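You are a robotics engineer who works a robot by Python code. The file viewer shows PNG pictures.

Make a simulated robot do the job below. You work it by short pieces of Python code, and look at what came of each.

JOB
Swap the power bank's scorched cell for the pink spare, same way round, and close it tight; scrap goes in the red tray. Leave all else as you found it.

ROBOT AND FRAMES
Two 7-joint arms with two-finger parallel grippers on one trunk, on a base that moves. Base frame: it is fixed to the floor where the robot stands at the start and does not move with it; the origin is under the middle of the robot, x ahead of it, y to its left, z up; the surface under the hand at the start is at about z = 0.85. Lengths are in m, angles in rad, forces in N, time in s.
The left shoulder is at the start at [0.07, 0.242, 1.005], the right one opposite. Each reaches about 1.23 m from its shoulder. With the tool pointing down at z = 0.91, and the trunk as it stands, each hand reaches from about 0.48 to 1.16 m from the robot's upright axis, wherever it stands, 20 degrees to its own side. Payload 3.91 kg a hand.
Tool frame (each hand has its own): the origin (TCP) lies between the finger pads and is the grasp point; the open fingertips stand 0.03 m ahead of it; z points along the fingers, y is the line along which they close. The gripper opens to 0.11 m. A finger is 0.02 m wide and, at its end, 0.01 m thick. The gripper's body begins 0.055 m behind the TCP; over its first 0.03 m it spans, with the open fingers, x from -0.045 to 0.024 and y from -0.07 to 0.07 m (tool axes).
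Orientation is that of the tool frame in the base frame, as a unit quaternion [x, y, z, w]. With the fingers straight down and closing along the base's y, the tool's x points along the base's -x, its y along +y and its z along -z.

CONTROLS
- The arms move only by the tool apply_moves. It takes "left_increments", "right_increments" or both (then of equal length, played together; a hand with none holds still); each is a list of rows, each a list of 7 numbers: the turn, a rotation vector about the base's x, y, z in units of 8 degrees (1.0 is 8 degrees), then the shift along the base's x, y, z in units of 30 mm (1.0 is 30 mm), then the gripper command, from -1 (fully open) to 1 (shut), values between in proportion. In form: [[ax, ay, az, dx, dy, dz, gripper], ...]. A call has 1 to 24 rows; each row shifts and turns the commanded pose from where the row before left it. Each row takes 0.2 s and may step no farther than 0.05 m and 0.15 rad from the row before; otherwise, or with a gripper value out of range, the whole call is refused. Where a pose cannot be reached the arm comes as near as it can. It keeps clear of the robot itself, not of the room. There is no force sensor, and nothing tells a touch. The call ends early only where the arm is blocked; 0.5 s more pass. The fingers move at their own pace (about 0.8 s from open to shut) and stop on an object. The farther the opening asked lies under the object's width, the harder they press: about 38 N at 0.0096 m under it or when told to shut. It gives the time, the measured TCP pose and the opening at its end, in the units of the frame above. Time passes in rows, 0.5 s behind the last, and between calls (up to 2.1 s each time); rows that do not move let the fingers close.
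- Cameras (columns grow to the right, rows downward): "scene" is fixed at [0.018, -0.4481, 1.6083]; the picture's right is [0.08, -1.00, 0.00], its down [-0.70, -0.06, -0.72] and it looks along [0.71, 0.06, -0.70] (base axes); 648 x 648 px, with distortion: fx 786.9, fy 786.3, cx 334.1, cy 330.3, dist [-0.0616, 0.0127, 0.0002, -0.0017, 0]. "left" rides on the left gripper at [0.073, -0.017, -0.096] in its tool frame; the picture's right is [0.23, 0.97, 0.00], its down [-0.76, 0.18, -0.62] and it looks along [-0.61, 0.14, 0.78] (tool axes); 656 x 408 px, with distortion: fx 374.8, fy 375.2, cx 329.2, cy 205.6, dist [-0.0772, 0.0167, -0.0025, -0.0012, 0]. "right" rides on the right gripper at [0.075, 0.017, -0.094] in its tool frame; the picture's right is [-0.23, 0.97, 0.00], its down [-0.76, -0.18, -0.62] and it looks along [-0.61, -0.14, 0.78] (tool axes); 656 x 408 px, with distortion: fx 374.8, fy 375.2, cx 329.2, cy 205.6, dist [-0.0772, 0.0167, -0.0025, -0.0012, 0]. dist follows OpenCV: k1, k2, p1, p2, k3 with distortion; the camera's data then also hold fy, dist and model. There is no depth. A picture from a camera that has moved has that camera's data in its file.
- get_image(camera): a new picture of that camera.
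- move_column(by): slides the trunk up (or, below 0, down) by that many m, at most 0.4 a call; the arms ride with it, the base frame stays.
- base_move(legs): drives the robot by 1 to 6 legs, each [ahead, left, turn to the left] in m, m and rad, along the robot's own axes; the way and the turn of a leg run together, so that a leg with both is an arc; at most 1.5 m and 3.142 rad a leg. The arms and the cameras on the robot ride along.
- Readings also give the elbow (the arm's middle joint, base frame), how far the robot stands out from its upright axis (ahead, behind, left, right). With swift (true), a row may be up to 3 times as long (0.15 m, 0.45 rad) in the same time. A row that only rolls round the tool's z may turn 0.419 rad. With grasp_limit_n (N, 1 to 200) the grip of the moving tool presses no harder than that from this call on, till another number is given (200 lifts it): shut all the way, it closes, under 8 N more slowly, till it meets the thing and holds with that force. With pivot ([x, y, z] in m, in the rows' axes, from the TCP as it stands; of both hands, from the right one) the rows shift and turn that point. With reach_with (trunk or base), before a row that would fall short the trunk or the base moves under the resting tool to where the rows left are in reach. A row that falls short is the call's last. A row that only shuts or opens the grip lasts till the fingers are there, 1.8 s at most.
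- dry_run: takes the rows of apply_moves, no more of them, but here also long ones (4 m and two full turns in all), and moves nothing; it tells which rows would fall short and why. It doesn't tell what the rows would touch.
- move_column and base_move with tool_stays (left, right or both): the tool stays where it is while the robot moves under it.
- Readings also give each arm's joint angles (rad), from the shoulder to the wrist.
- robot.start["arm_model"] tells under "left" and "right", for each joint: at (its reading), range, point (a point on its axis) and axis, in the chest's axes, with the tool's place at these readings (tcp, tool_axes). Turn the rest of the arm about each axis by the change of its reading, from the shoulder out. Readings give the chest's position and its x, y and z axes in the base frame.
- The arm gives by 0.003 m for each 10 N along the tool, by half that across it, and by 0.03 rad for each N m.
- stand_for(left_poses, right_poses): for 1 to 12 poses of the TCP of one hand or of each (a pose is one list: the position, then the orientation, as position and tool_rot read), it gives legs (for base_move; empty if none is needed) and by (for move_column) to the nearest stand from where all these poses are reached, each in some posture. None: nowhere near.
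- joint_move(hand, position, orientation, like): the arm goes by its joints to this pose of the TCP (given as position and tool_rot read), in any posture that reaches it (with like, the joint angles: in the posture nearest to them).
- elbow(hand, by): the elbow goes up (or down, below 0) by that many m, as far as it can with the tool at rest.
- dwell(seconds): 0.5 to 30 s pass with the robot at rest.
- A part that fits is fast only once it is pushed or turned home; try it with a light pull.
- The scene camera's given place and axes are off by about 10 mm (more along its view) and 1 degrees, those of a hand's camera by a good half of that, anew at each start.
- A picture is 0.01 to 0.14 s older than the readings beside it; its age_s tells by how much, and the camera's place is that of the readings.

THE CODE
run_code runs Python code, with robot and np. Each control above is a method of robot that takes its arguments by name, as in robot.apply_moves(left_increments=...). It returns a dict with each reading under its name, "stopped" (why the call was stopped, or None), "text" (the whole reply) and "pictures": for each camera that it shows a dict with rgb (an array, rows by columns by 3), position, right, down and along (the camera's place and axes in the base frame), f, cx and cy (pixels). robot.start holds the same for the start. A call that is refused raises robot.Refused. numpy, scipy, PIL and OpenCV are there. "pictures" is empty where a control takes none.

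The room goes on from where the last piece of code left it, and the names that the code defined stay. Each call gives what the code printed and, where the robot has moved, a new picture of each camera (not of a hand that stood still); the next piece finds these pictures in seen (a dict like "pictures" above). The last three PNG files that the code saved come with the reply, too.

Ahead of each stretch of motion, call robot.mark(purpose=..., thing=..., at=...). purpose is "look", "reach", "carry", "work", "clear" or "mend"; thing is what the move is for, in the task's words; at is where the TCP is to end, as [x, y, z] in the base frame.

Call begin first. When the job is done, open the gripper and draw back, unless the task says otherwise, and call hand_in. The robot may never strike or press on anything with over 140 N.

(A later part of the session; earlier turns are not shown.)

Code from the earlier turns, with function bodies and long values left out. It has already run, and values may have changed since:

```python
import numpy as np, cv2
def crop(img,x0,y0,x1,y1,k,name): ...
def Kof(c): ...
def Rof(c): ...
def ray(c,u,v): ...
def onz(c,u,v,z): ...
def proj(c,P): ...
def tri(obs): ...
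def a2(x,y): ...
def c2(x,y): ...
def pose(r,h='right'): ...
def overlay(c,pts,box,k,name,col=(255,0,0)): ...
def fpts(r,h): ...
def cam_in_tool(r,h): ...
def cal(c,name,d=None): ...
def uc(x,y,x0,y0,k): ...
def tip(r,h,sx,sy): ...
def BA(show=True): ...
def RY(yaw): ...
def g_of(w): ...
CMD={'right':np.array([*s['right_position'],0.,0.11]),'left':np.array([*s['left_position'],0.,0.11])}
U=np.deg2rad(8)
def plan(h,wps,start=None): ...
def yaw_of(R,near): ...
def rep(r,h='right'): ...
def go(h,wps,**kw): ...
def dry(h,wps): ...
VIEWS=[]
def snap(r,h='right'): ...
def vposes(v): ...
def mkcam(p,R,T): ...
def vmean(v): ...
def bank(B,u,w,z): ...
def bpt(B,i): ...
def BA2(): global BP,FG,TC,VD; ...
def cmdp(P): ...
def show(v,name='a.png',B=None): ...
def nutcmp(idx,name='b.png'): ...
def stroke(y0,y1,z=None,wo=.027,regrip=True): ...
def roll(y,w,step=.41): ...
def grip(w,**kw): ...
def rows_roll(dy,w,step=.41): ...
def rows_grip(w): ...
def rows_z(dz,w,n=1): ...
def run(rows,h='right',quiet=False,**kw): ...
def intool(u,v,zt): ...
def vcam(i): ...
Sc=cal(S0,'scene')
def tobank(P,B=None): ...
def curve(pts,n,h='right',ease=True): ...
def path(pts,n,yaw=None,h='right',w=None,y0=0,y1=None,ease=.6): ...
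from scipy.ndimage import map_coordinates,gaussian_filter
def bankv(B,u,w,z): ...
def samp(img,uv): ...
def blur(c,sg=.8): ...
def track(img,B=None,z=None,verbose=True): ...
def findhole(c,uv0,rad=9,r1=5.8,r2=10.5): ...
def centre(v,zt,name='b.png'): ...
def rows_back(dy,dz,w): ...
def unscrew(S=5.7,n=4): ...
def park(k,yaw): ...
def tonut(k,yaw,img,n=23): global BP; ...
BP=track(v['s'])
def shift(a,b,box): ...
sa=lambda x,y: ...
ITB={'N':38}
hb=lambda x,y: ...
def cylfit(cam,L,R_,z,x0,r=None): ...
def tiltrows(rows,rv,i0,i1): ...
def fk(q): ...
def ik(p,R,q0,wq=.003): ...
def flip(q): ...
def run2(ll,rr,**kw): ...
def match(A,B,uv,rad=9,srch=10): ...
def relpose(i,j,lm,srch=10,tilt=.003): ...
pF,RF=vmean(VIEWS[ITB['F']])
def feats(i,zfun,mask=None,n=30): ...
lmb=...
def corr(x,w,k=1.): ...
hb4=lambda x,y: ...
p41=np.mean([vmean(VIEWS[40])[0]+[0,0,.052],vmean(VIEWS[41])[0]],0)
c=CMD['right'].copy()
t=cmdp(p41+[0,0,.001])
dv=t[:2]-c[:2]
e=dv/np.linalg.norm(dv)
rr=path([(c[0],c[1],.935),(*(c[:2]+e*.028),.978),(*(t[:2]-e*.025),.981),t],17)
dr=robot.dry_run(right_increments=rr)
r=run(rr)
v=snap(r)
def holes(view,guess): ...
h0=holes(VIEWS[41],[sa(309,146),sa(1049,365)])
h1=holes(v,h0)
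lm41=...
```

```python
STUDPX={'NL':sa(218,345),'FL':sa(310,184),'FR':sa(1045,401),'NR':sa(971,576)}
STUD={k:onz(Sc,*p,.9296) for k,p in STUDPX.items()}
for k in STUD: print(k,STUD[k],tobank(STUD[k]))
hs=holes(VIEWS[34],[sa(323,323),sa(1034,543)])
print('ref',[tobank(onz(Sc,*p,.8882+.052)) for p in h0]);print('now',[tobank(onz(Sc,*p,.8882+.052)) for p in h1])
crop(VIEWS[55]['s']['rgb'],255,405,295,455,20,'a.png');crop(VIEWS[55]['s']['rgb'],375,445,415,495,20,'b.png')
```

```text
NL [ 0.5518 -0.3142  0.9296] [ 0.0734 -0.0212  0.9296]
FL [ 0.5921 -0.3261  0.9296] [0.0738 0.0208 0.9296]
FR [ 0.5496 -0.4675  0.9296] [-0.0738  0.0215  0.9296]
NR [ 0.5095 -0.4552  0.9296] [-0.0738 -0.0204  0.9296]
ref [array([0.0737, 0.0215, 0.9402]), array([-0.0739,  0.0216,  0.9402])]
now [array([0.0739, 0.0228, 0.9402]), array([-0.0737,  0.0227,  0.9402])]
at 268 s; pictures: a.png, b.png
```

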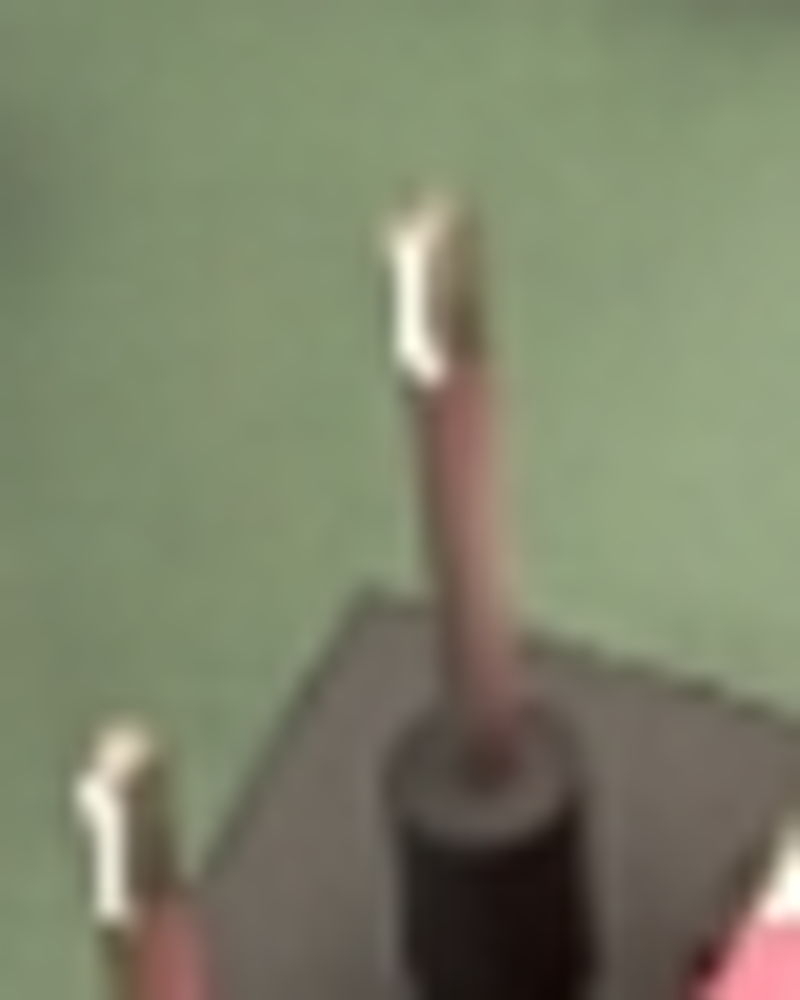

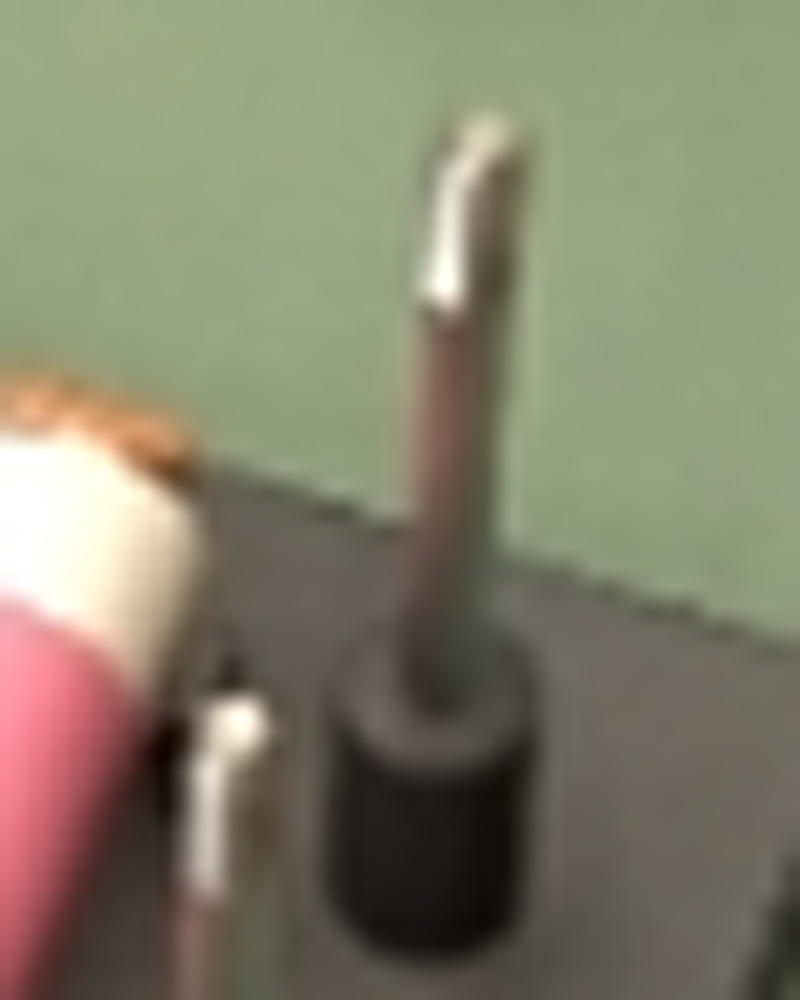

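```python
def bd(du,dw): return bank(BP,du,dw,0)-bank(BP,0,0,0)
d=bd(-.0001,-.0014)
r=run([[0,0,0,d[0]/.03,d[1]/.03,0,1],[0,0,0,0,0,-.001/.03,1]]+rows_z(-.013,0,4));v=snap(r);print(vmean(v)[0]-CMD['right'][:3])
crop(v['s']['rgb'],245,385,425,505,7,'a.png')
```

```text
t 269.7 stop None right pos [ 0.5713 -0.3964  0.9512] err [ 0.0005  0.0007 -0.0005] yaw -1.867 (cmd -1.870) z-axis [-0.0012  0.0016 -1.    ] w 0.0152 q [2.068, 1.318, -1.808, 2.211, -1.332, 1.689, -0.38]
view 58 cam in tool [ 0.0751  0.0172 -0.0939]
[ 0.0006  0.0007 -0.0006]
at 270 s; pictures: scene, right, a.png
```

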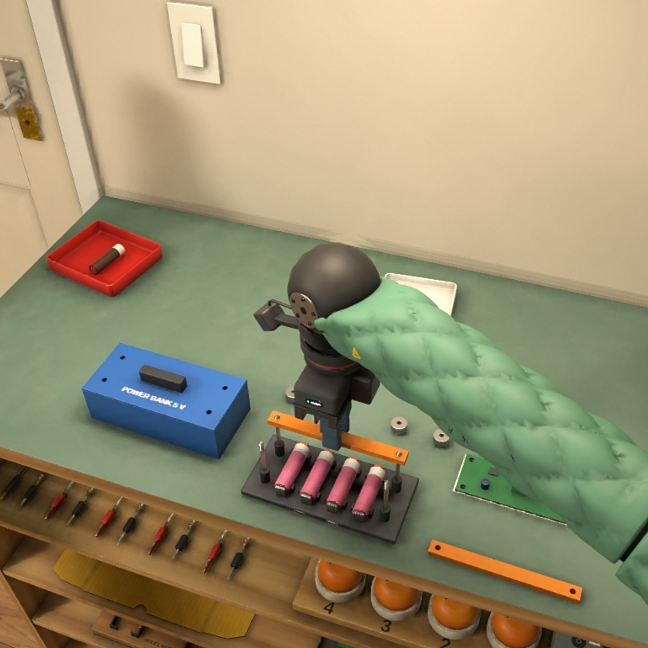

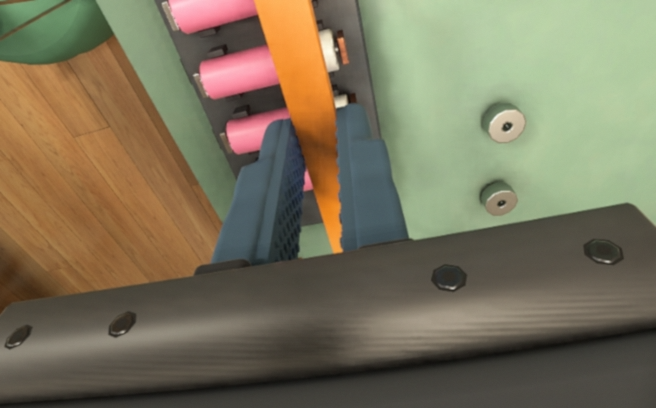

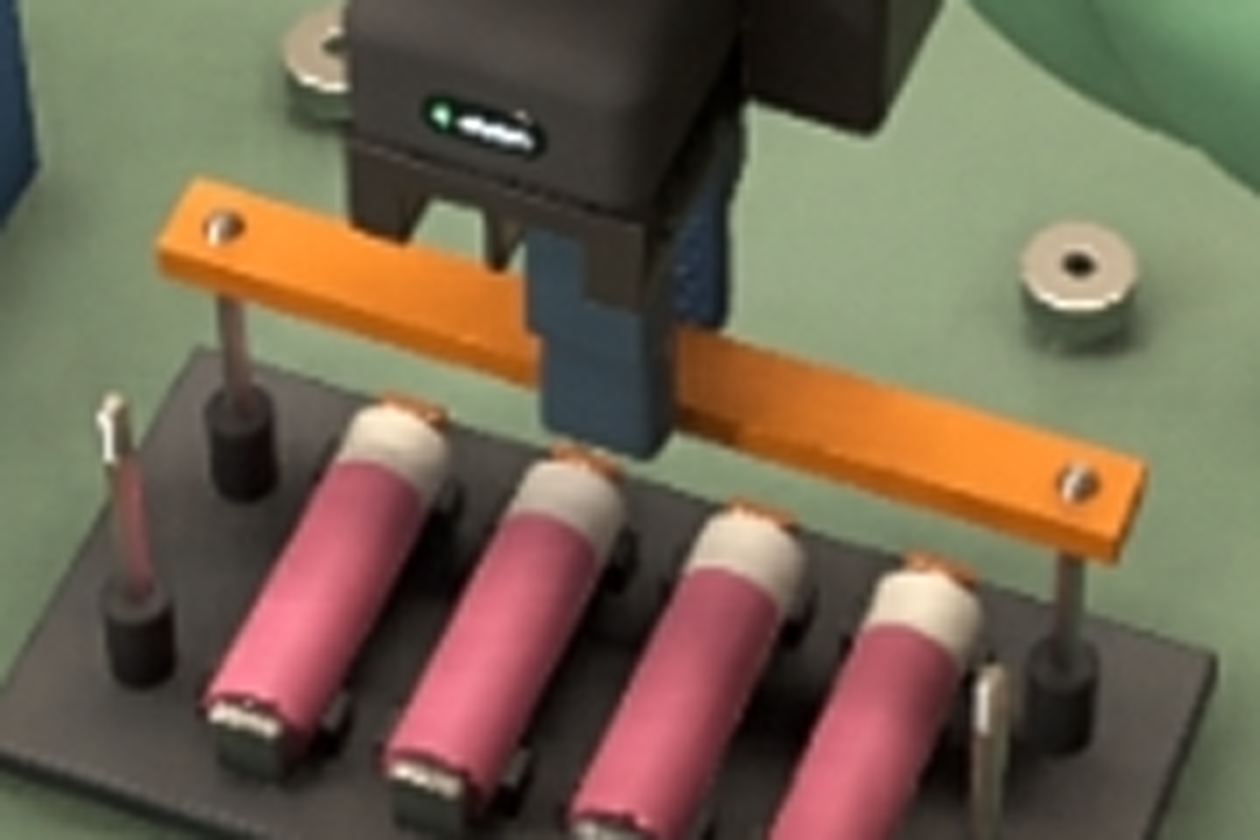

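```python
r=run(rows_z(-.033,0,4)+rows_z(-.0068,0,2));v=snap(r);print(vmean(v)[0]-CMD['right'][:3]);SF=CMD['right'].copy()
assert r['right_position'][2]<.9155
c=CMD['right'].copy()
robot.mark(purpose="clear",thing="far orange clamp bar",at=[float(c[0]),float(c[1]),.95])
r=run(rows_grip(.026),quiet=True)
pN=vmean(VIEWS[38])[0];t=np.array([pN[0],pN[1],.883])-[-.001,.0005,.0005];dv=t[:2]-c[:2];e=dv/np.linalg.norm(dv)
robot.mark(purpose="reach",thing="near orange clamp bar",at=[float(x) for x in t])
rr=path([(c[0],c[1],.95),(*(c[:2]+e*.04),.978),(*(t[:2]-e*.06),.972),(t[0],t[1],.915),t],18)
dr=robot.dry_run(right_increments=rr);assert 'every row' in dr['text'],dr['text']
r=run(rr);v=snap(r);print(vmean(v)[0]-CMD['right'][:3])
crop(v['s']['rgb'],225,385,435,555,6,'a.png')
x=relpose(len(VIEWS)-1,38,[(610,45,.8685),(608,159,.8685),(591,147,.855),(561,189,.8555),(584,183,.8555),(582,204,.8555),(559,208,.8555),(622,196,.86),(614,38,.855)],tilt=.001)
```

```text
t 271.3 stop None right pos [ 0.5699 -0.3948  0.9124] err [-0.0009  0.0023  0.0005] yaw -1.866 (cmd -1.870) z-axis [ 0.  0. -1.] w 0.0152 q [2.037, 1.33, -1.854, 2.232, -1.389, 1.634, -0.38]
view 59 cam in tool [ 0.0726  0.0195 -0.0932]
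[-0.0001  0.001   0.    ]
t 276.1 stop None right pos [ 0.4564 -0.5858  0.8829] err [0.0003 0.0007 0.0004] yaw -1.867 (cmd -1.870) z-axis [-0.0028  0.0004 -1.    ] w 0.026 q [2.059, 1.785, -1.829, 2.255, -1.513, 1.803, -0.784]
view 60 cam in tool [ 0.0744  0.0167 -0.0944]
[0.0001 0.0005 0.0005]
9 marks; rel [-0.0014  0.0003  0.001   0.0001 -0.0001 -0.0031] res 1.24
at 276 s; pictures: scene, right, a.png
```

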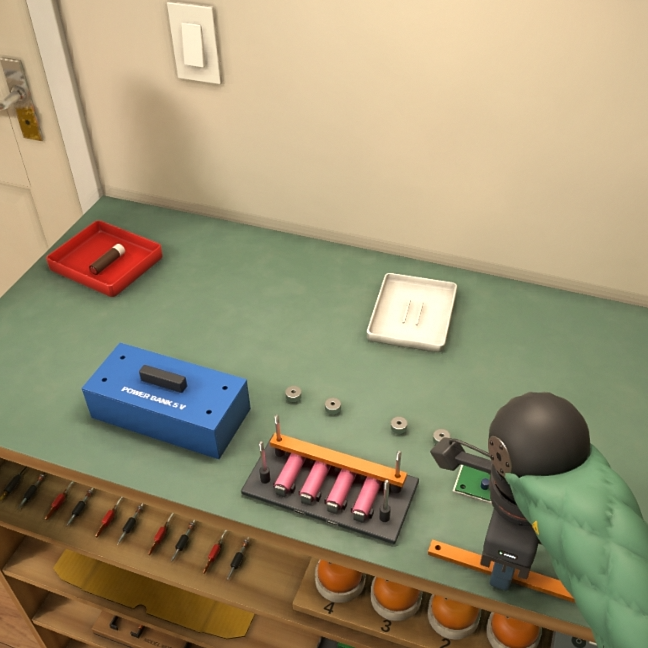

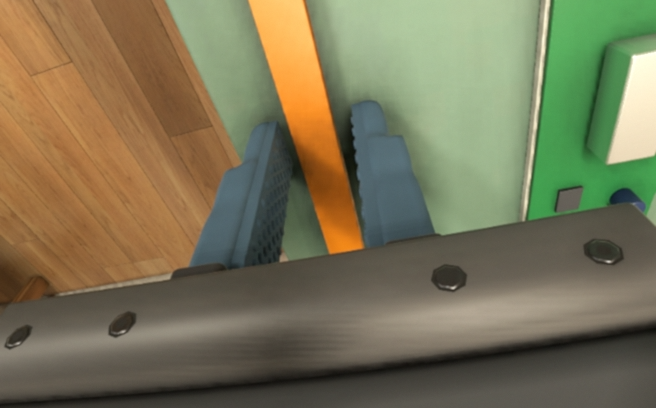

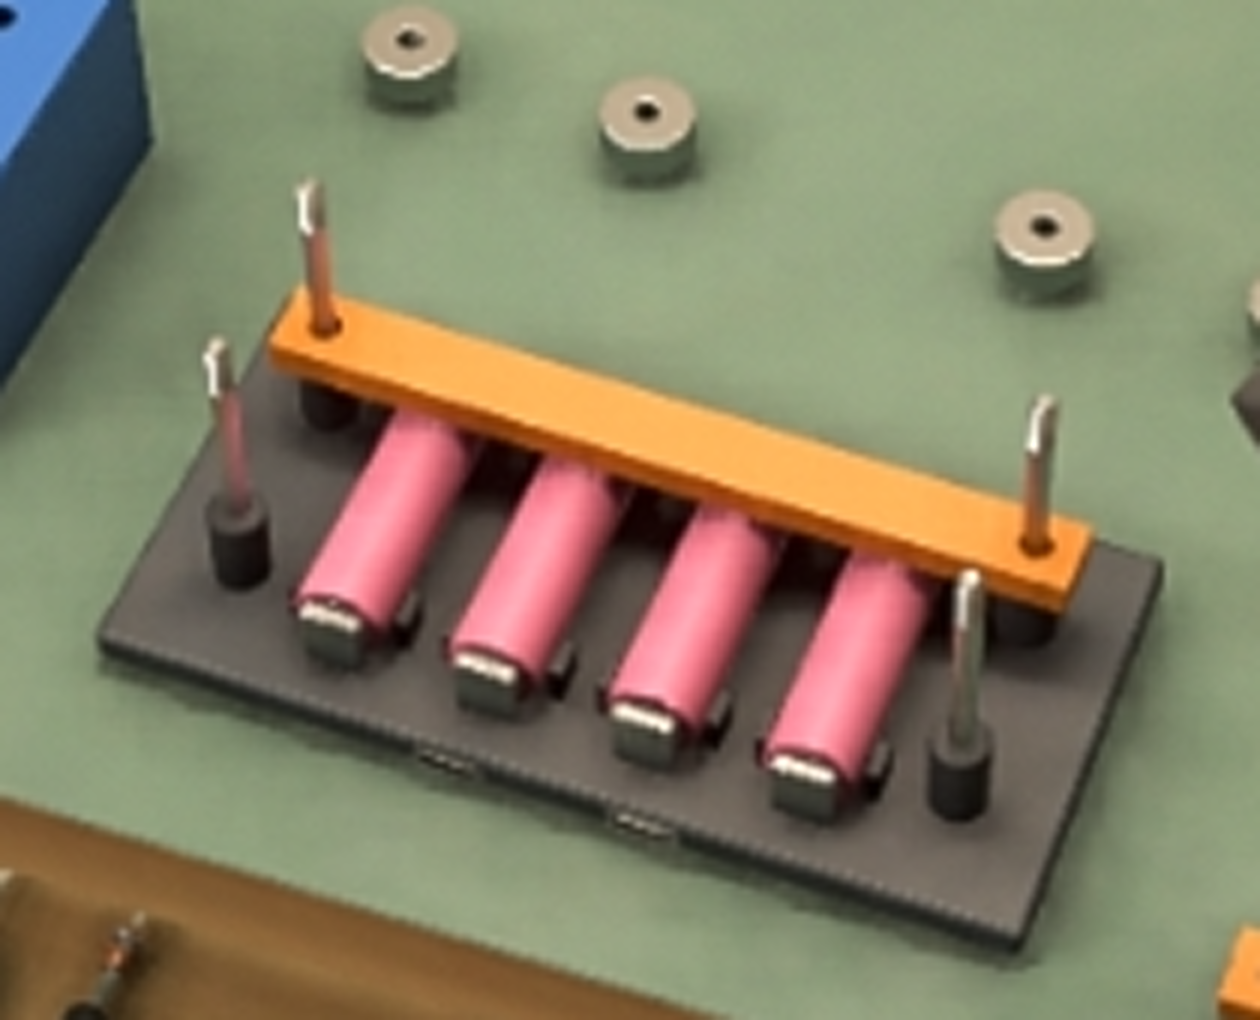

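```python
r=run([[0,0,-.002/U,-.0014/.03,.0001/.03,0,g_of(.022)]]+rows_grip(0),grasp_limit_n=25);v=snap(r)
c=CMD['right'].copy();t=SF[:3]+bd(0,-.0415);t[2]=.9657;dv=t[:2]-c[:2];e=dv/np.linalg.norm(dv)
robot.mark(purpose="carry",thing="near orange clamp bar onto its studs",at=[float(t[0]),float(t[1]),.9135])
rr=path([(c[0],c[1],.935),(*(c[:2]+e*.028),.978),(*(t[:2]-e*.025),.981),t],17)
dr=robot.dry_run(right_increments=rr);assert 'every row' in dr['text'],dr['text']
r=run(rr);v=snap(r);print(vmean(v)[0]-CMD['right'][:3])
h0=holes(VIEWS[37],[sa(217,308),sa(978,544)]);h1=holes(v,h0);print(h1-h0)
print('ref',[tobank(onz(Sc,*p,.8882+.052)) for p in h0]);print('now',[tobank(onz(Sc,*p,.8882+.052)) for p in h1])
crop(v['s']['rgb'],225,385,435,555,6,'a.png')
lm37=[(570,98,.863),(555,175,.863),(529,210,.854),(453,222,.854),(427,20,.875),(431,82,.875),(436,134,.875),(419,190,.888),(450,183,.86),(409,203,.888)]
x=relpose(37,len(VIEWS)-1,lm37,tilt=.002)
```

```text
t 277.2 stop None right pos [ 0.4549 -0.5863  0.8829] err [0.0002 0.0001 0.0004] yaw -1.870 (cmd -1.872) z-axis [-0.0052  0.0036 -1.    ] w 0.015 q [2.059, 1.789, -1.826, 2.255, -1.508, 1.805, -0.785]
view 61 cam in tool [ 0.075   0.0176 -0.0943]
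t 281.0 stop None right pos [ 0.5309 -0.385   0.9669] err [-0.0002 -0.      0.0012] yaw -1.870 (cmd -1.872) z-axis [-0.0052  0.0036 -1.    ] w 0.015 q [2.073, 1.349, -1.756, 2.29, -1.288, 1.724, -0.321]
view 62 cam in tool [ 0.0756  0.0178 -0.0925]
[0.0003 0.0001 0.0004]
[[-1.2244 -1.2031]
 [-1.2032 -1.2565]]
ref [array([ 0.073 , -0.0209,  0.9402]), array([-0.0746, -0.0211,  0.9402])]
now [array([ 0.075 , -0.0199,  0.9402]), array([-0.0729, -0.02  ,  0.9402])]
10 marks; rel [ 0.0005  0.0012 -0.001  -0.0011 -0.0001  0.0014] res 0.97
at 281 s; pictures: scene, right, a.png
```

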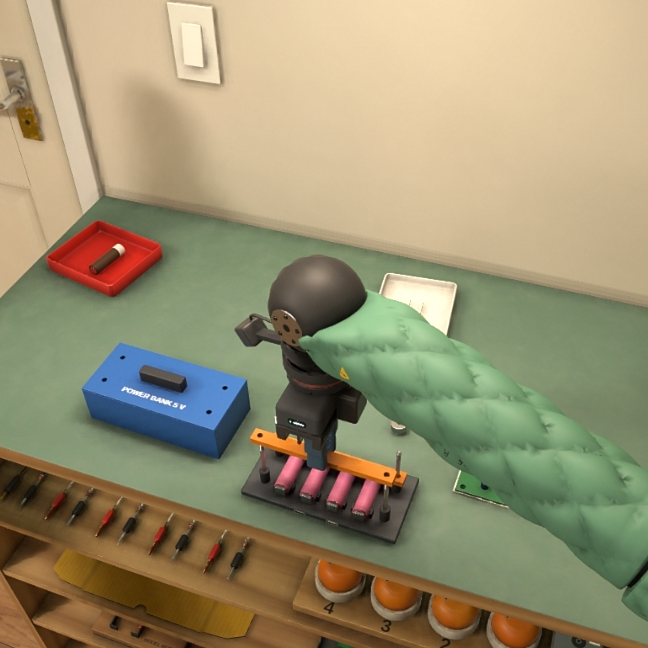

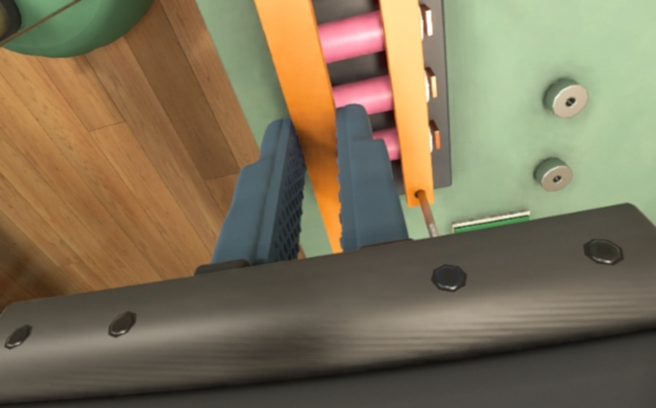

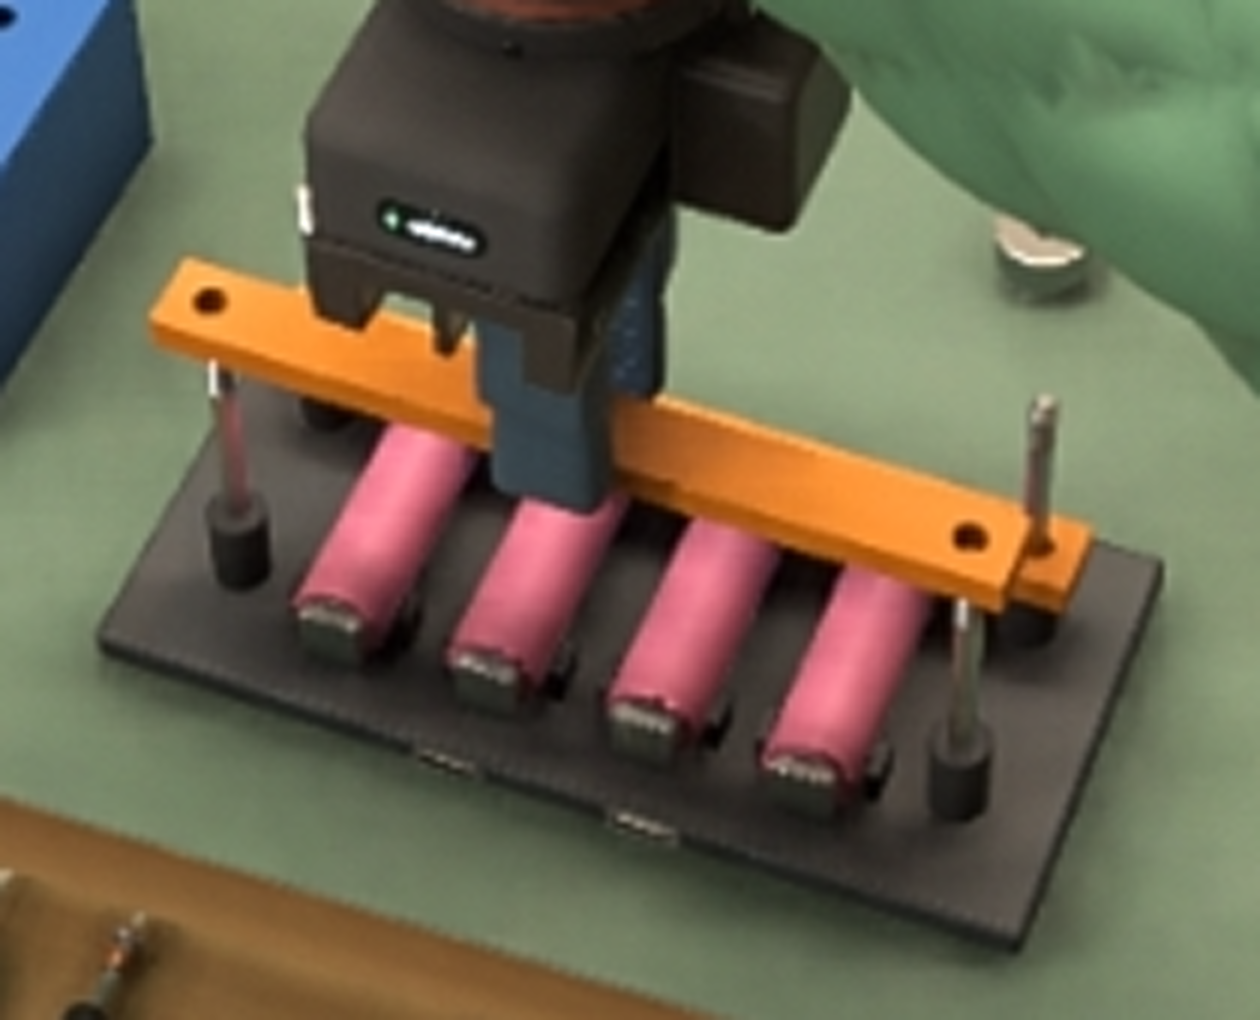

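```python
d=bd(-.0012,-.0007)
r=run([[0,0,0,d[0]/.03,d[1]/.03,0,1],[0,0,0,0,0,-.001/.03,1]]+rows_z(-.013,0,4));v=snap(r);ez=(vmean(v)[0]-CMD['right'][:3]);print(ez)
crop(v['s']['rgb'],235,405,415,525,7,'a.png')
assert ez[2]<.002
r=run(rows_z(-.033,0,4)+rows_z(-.0068,0,2));v=snap(r);print(vmean(v)[0]-CMD['right'][:3]);SN=CMD['right'].copy()
crop(v['s']['rgb'],235,405,415,545,7,'b.png')
```

```text
t 282.5 stop None right pos [ 0.5301 -0.3854  0.9529] err [0.     0.0005 0.0012] yaw -1.867 (cmd -1.872) z-axis [-0.0064  0.0052 -1.    ] w 0.015 q [2.096, 1.358, -1.805, 2.299, -1.304, 1.702, -0.328]
view 63 cam in tool [ 0.0738  0.0179 -0.0941]
[ 0.0003 -0.0001  0.0012]
t 284.0 stop None right pos [ 0.5302 -0.3853  0.912 ] err [0.0001 0.0006 0.0001] yaw -1.867 (cmd -1.872) z-axis [-0.004  0.002 -1.   ] w 0.015 q [2.032, 1.37, -1.824, 2.321, -1.372, 1.653, -0.328]
view 64 cam in tool [ 0.0749  0.017  -0.0937]
[-0.      0.0007 -0.0001]
at 284 s; pictures: scene, right, a.png, b.png
```

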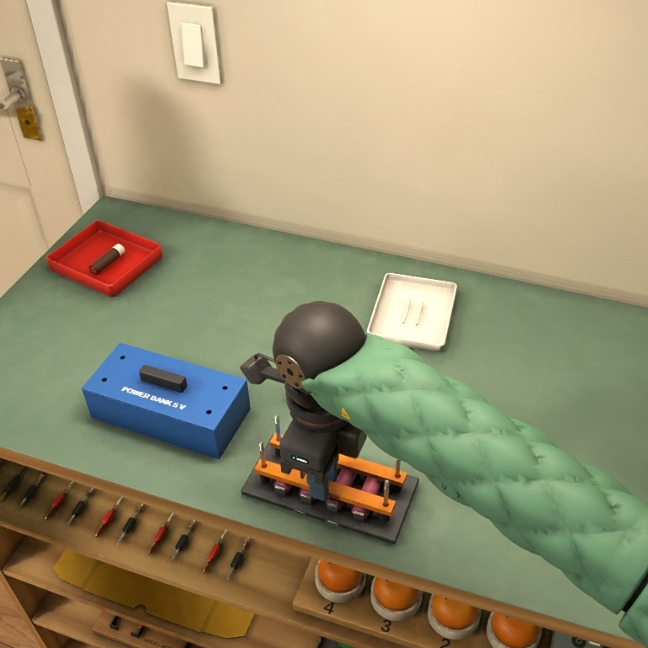

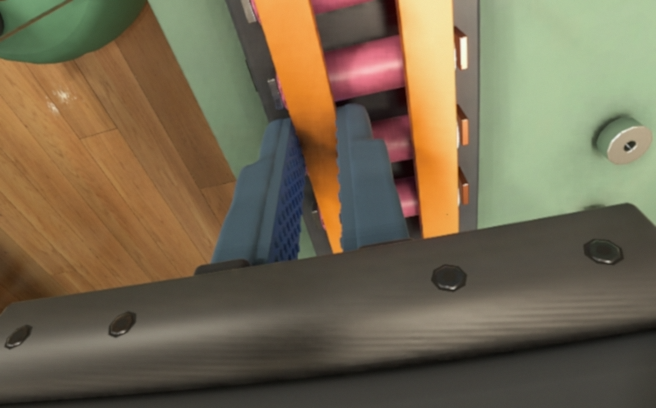

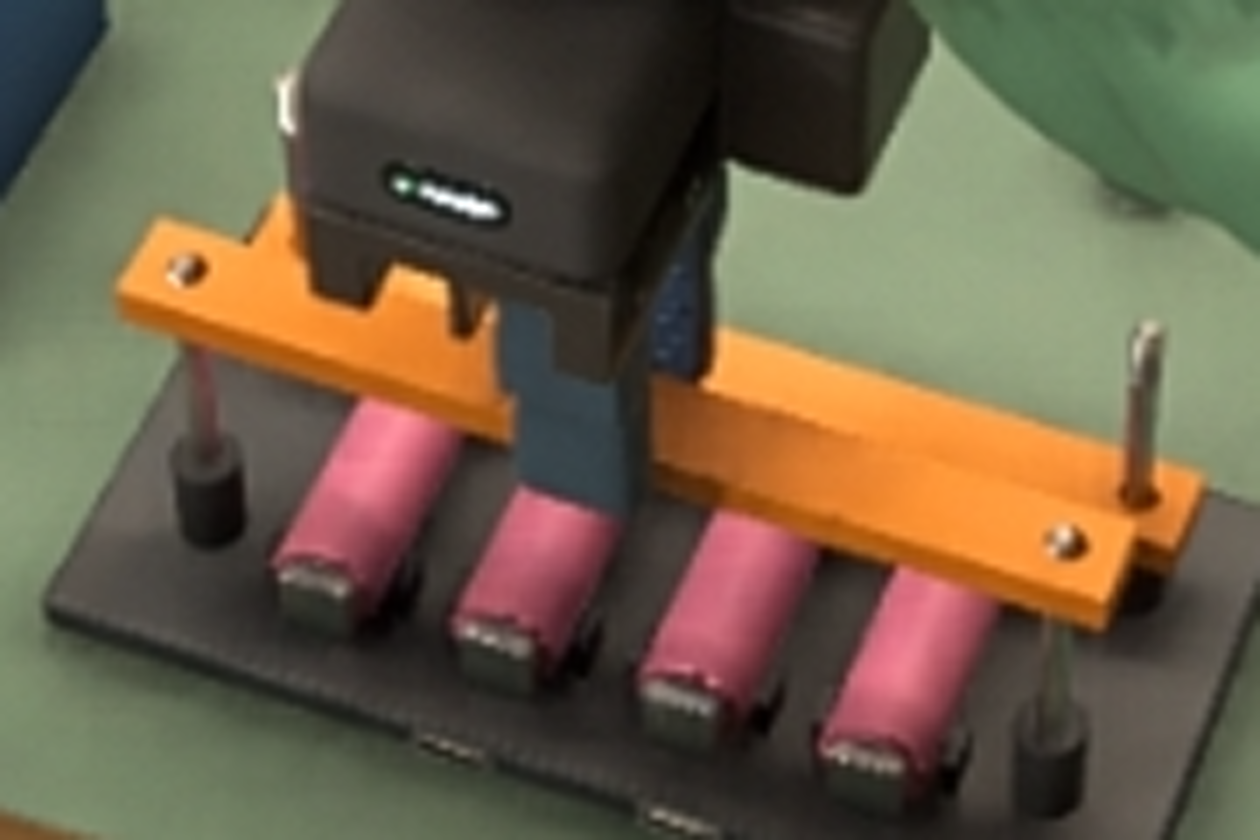

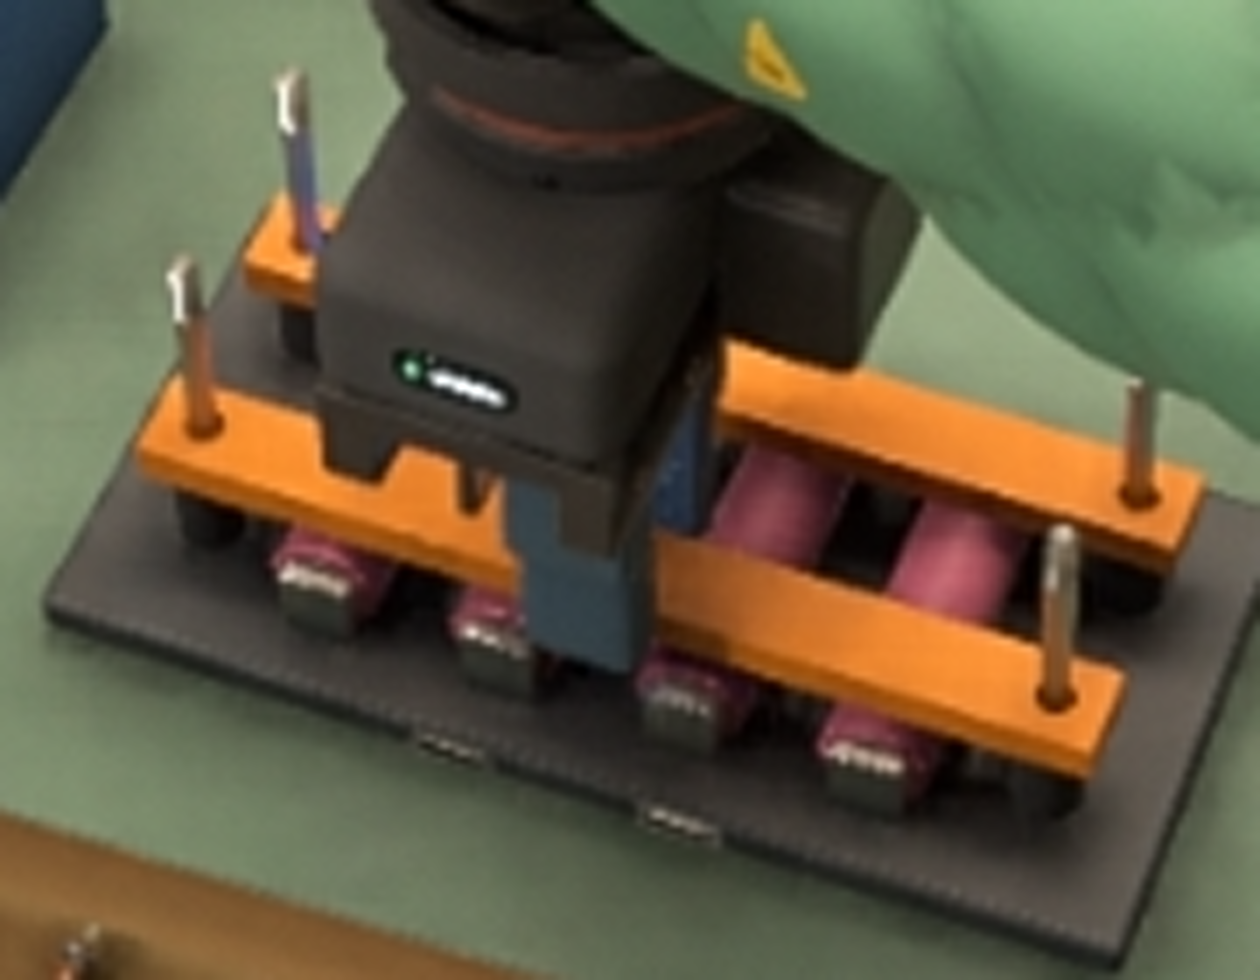

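```python
c=CMD['right'].copy()
robot.mark(purpose="clear",thing="near orange clamp bar",at=[float(c[0]),float(c[1]),.95])
r=run(rows_grip(.026),quiet=True)
pS=vmean(VIEWS[34])[0];print(pS);t=np.array([pS[0],pS[1],.8803])-[0,.0005,.0003];dv=t[:2]-c[:2];e=dv/np.linalg.norm(dv)
robot.mark(purpose="reach",thing="white sheet with the circuit board",at=[float(x) for x in t])
rr=path([(c[0],c[1],.95),(*(c[:2]+e*.04),.978),(*(t[:2]-e*.06),.972),(t[0],t[1],.92),t+[0,0,.004]],18,w=[(.35,.026),(.7,.07),(1,.07)],yaw=-1.870)+rows_z(-.004,.07,2)
dr=robot.dry_run(right_increments=rr);assert 'every row' in dr['text'],dr['text']
r=run(rr);v=snap(r);print(vmean(v)[0]-CMD['right'][:3])
crop(v['s']['rgb'],225,385,435,555,6,'a.png');crop(v['c']['rgb'],180,0,480,270,5,'b.png')
lms=[(280,110,.8685),(331,97,.8685),(354,204,.8685),(309,211,.8685),(237,12,.862),(311,28,.856),(343,22,.856),(305,230,.856),(326,226,.856),(310,247,.856),(330,244,.856),(373,235,.858)]
x=relpose(34,len(VIEWS)-1,lms,tilt=.001)
```

```text
[ 0.5593 -0.6228  0.8808]
t 288.9 stop None right pos [ 0.5589 -0.6233  0.8808] err [-0.0004  0.      0.0008] yaw -1.865 (cmd -1.870) z-axis [-0.0044 -0.0008 -1.    ] w 0.0702 q [1.909, 1.613, -1.752, 2.023, -1.522, 1.716, -0.86]
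view 65 cam in tool [ 0.0767  0.0176 -0.0938]
[0.0002 0.0007 0.0008]
12 marks; rel [ 0.0003 -0.0002 -0.0004 -0.0003 -0.0001  0.0032] res 0.56
at 289 s; pictures: scene, right, a.png, b.png
```

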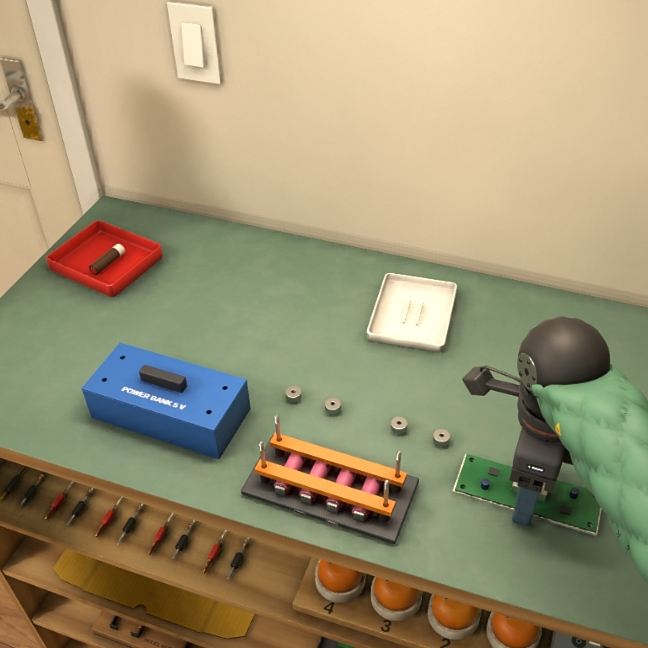

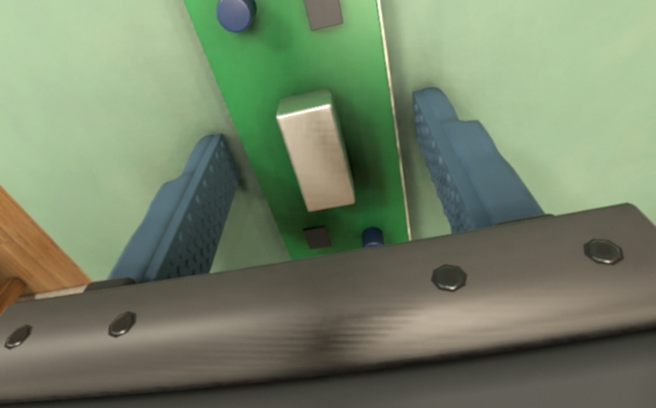

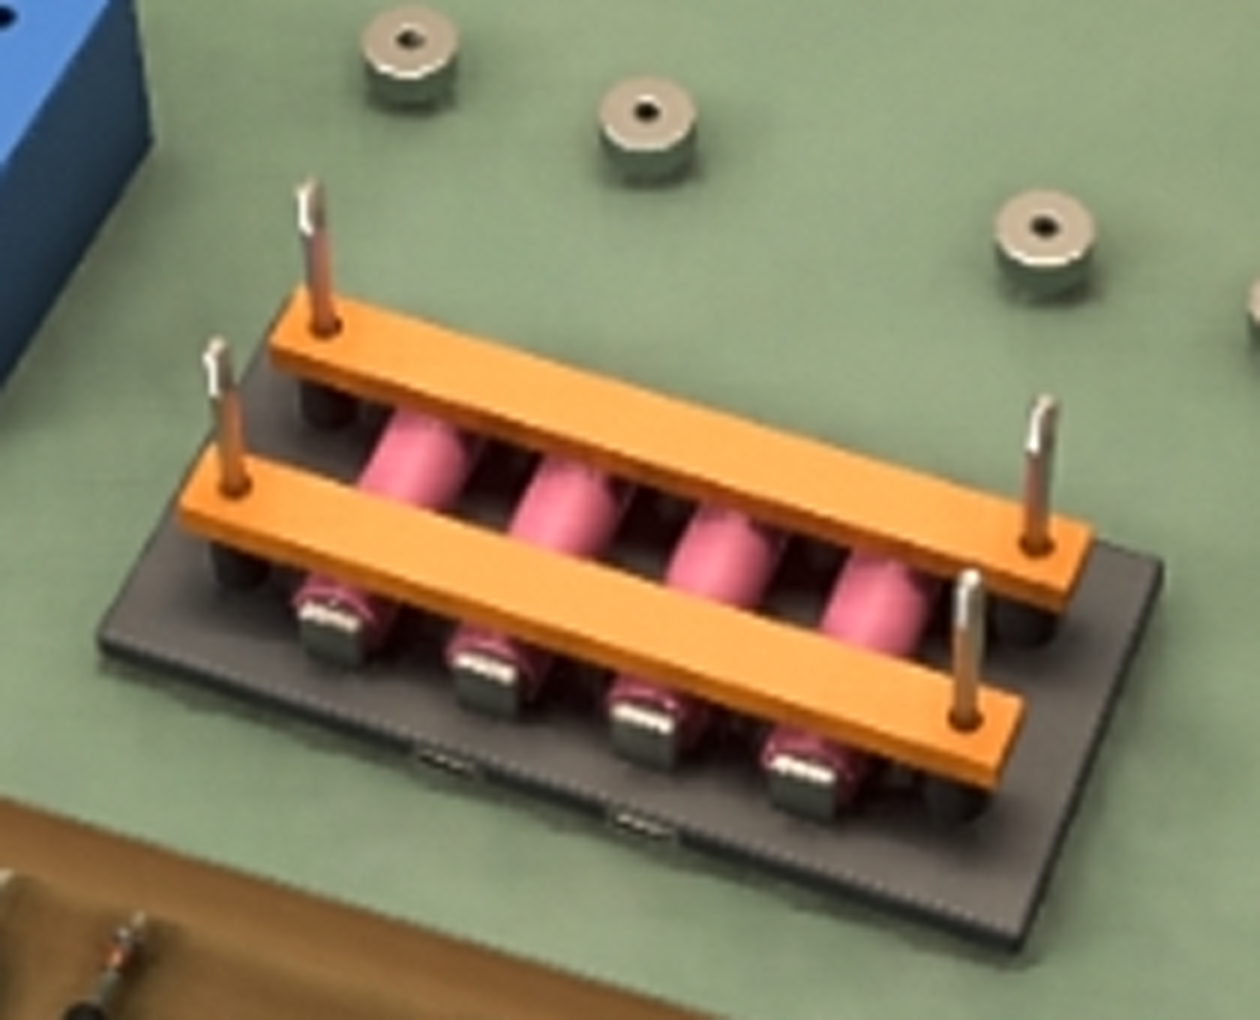

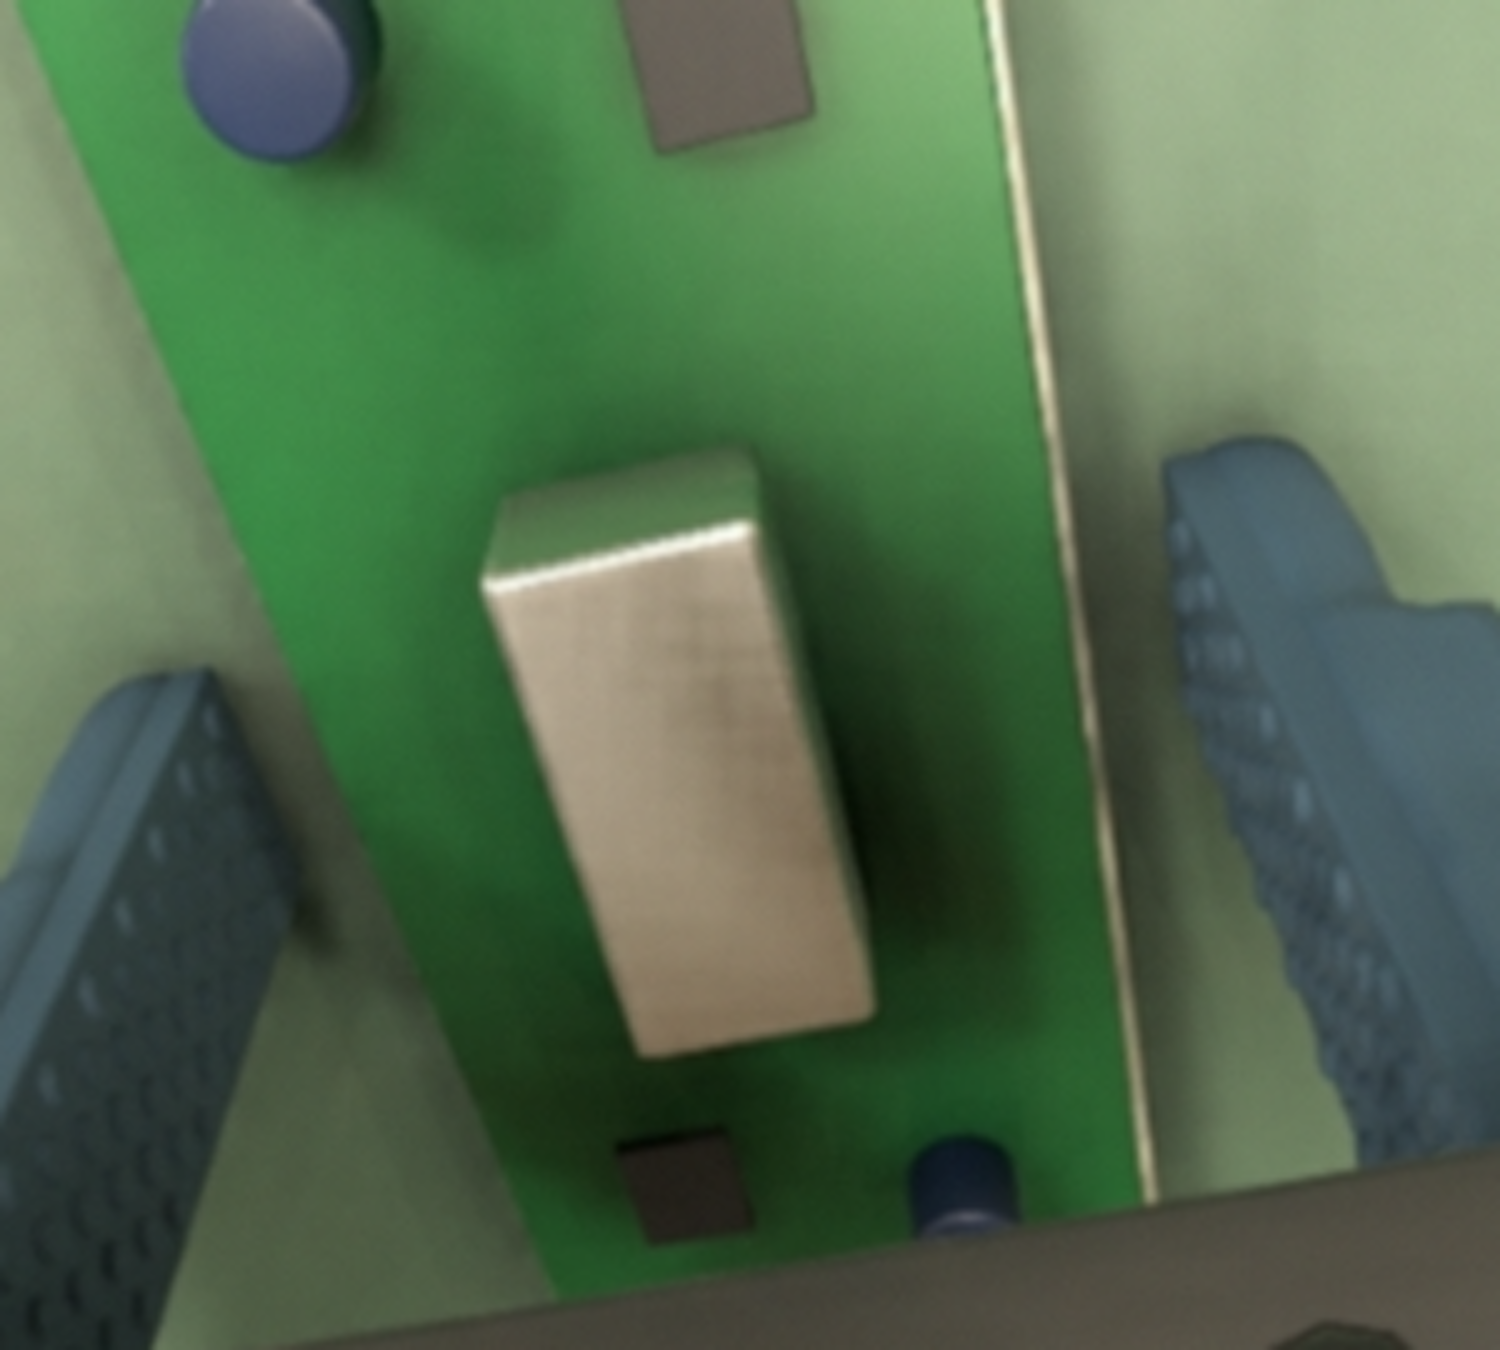

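```python
r=run([[0,0,-.003/U,-.0002/.03,.0001/.03,0,g_of(.064)]]+rows_grip(0),grasp_limit_n=22,quiet=True);rep(r)
robot.mark(purpose="carry",thing="white sheet with the circuit board onto the studs",at=[.5506,-.3911,.9185])
r=run(rows_z(.003,0,1)+rows_z(.012,0,2));v=snap(r)
x=relpose(34,len(VIEWS)-1,lms,tilt=.001)
crop(v['s']['rgb'],440,430,648,560,6,'a.png')
```

```text
t 290.1 stop None right pos [ 0.5592 -0.6232  0.8809] err [0.0001 0.     0.0009] yaw -1.872 (cmd -1.873) z-axis [ 0.0016  0.0012 -1.    ] w 0.0572 q [1.906, 1.614, -1.751, 2.025, -1.522, 1.71, -0.855]
t 291.1 stop None right pos [ 0.5593 -0.6224  0.8952] err [0.0002 0.0008 0.0002] yaw -1.872 (cmd -1.873) z-axis [ 0.0016  0.0012 -1.    ] w 0.0572 q [1.915, 1.611, -1.73, 2.019, -1.508, 1.737, -0.853]
view 66 cam in tool [ 0.074   0.0177 -0.0943]
12 marks; rel [-0.0004  0.0002 -0.0007 -0.0002 -0.0001  0.0004] res 0.76
at 291 s; pictures: scene, right, a.png
```

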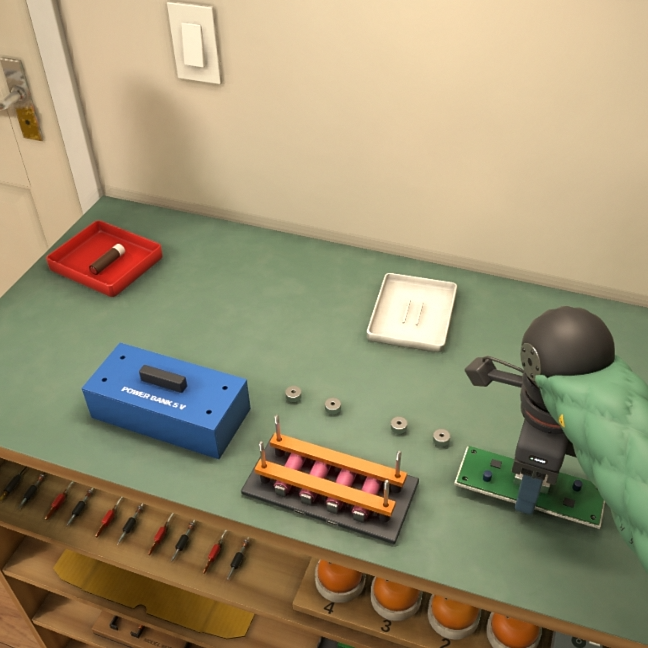

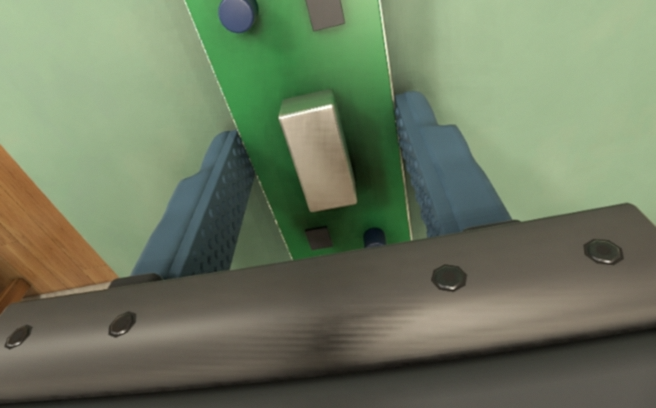

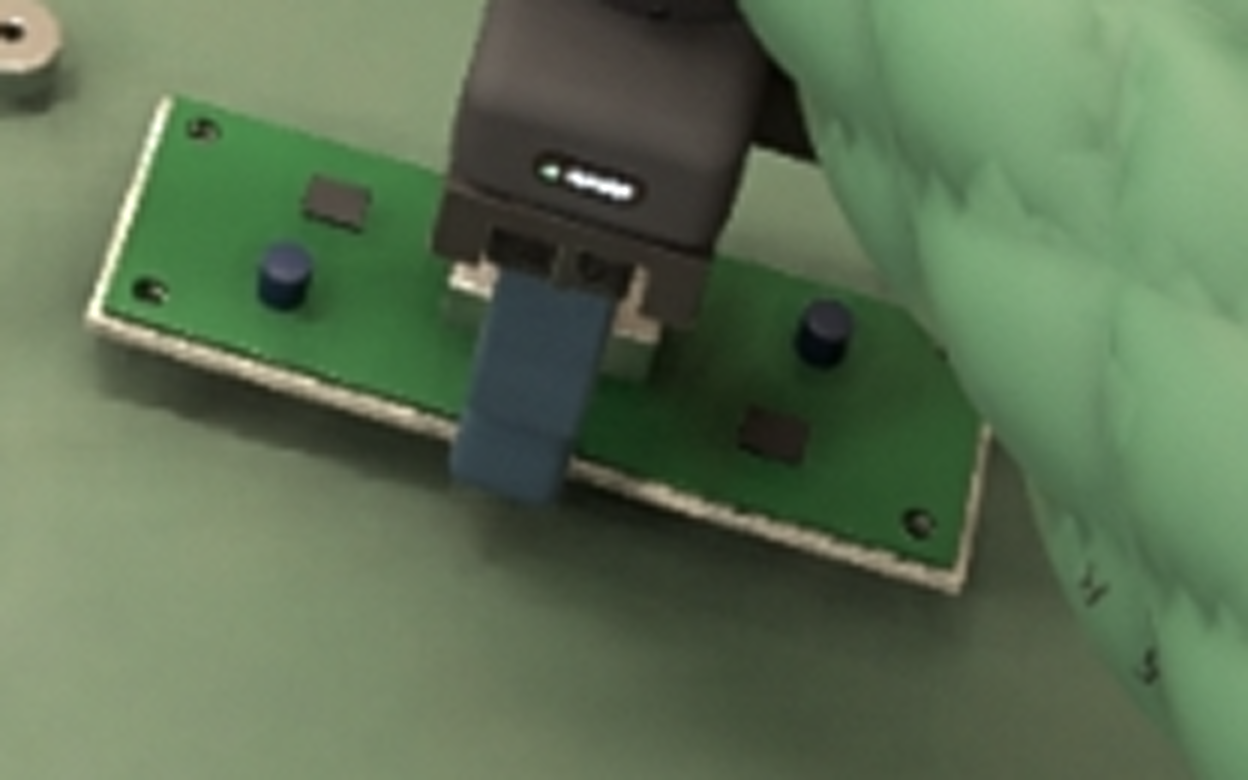

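```python
c=CMD['right'].copy();t=np.array([.5502,-.3918,.9645]);dv=t[:2]-c[:2];e=dv/np.linalg.norm(dv)
rr=path([(c[0],c[1],.94),(*(c[:2]+e*.028),.978),(*(t[:2]-e*.025),.981),t],19)
dr=robot.dry_run(right_increments=rr);assert 'every row' in dr['text'],dr['text']
r=run(rr);v=snap(r);print(vmean(v)[0]-CMD['right'][:3])
zb=vmean(v)[0][2]-.9185+.894+.0005
g=proj(Sc,[[*STUD[k][:2],zb] for k in('NL','FL','FR','NR')]);h1=holes(v,g);print(h1-g)
print('now',[tobank(onz(Sc,*p,zb)) for p in h1])
overlay(cal(v['s'],'scene'),[[*STUD[k][:2],zb] for k in STUD],(235,385,425,515),7,'a.png');
```

```text
t 295.5 stop None right pos [ 0.55   -0.3913  0.9663] err [-0.0002  0.0005  0.0018] yaw -1.872 (cmd -1.873) z-axis [ 0.0016  0.0012 -1.    ] w 0.0572 q [1.988, 1.34, -1.674, 2.25, -1.311, 1.744, -0.342]
view 67 cam in tool [ 0.0745  0.0173 -0.094 ]
[-0.0002  0.0002  0.0018]
[[0.3482 0.1103]
 [0.9183 0.3016]
 [1.0094 1.2227]
 [0.4771 0.8057]]
now [array([ 0.073 , -0.0212,  0.9423]), array([0.0726, 0.0207, 0.9423]), array([-0.0754,  0.0203,  0.9423]), array([-0.0746, -0.0212,  0.9423])]
at 296 s; pictures: scene, right, a.png
```

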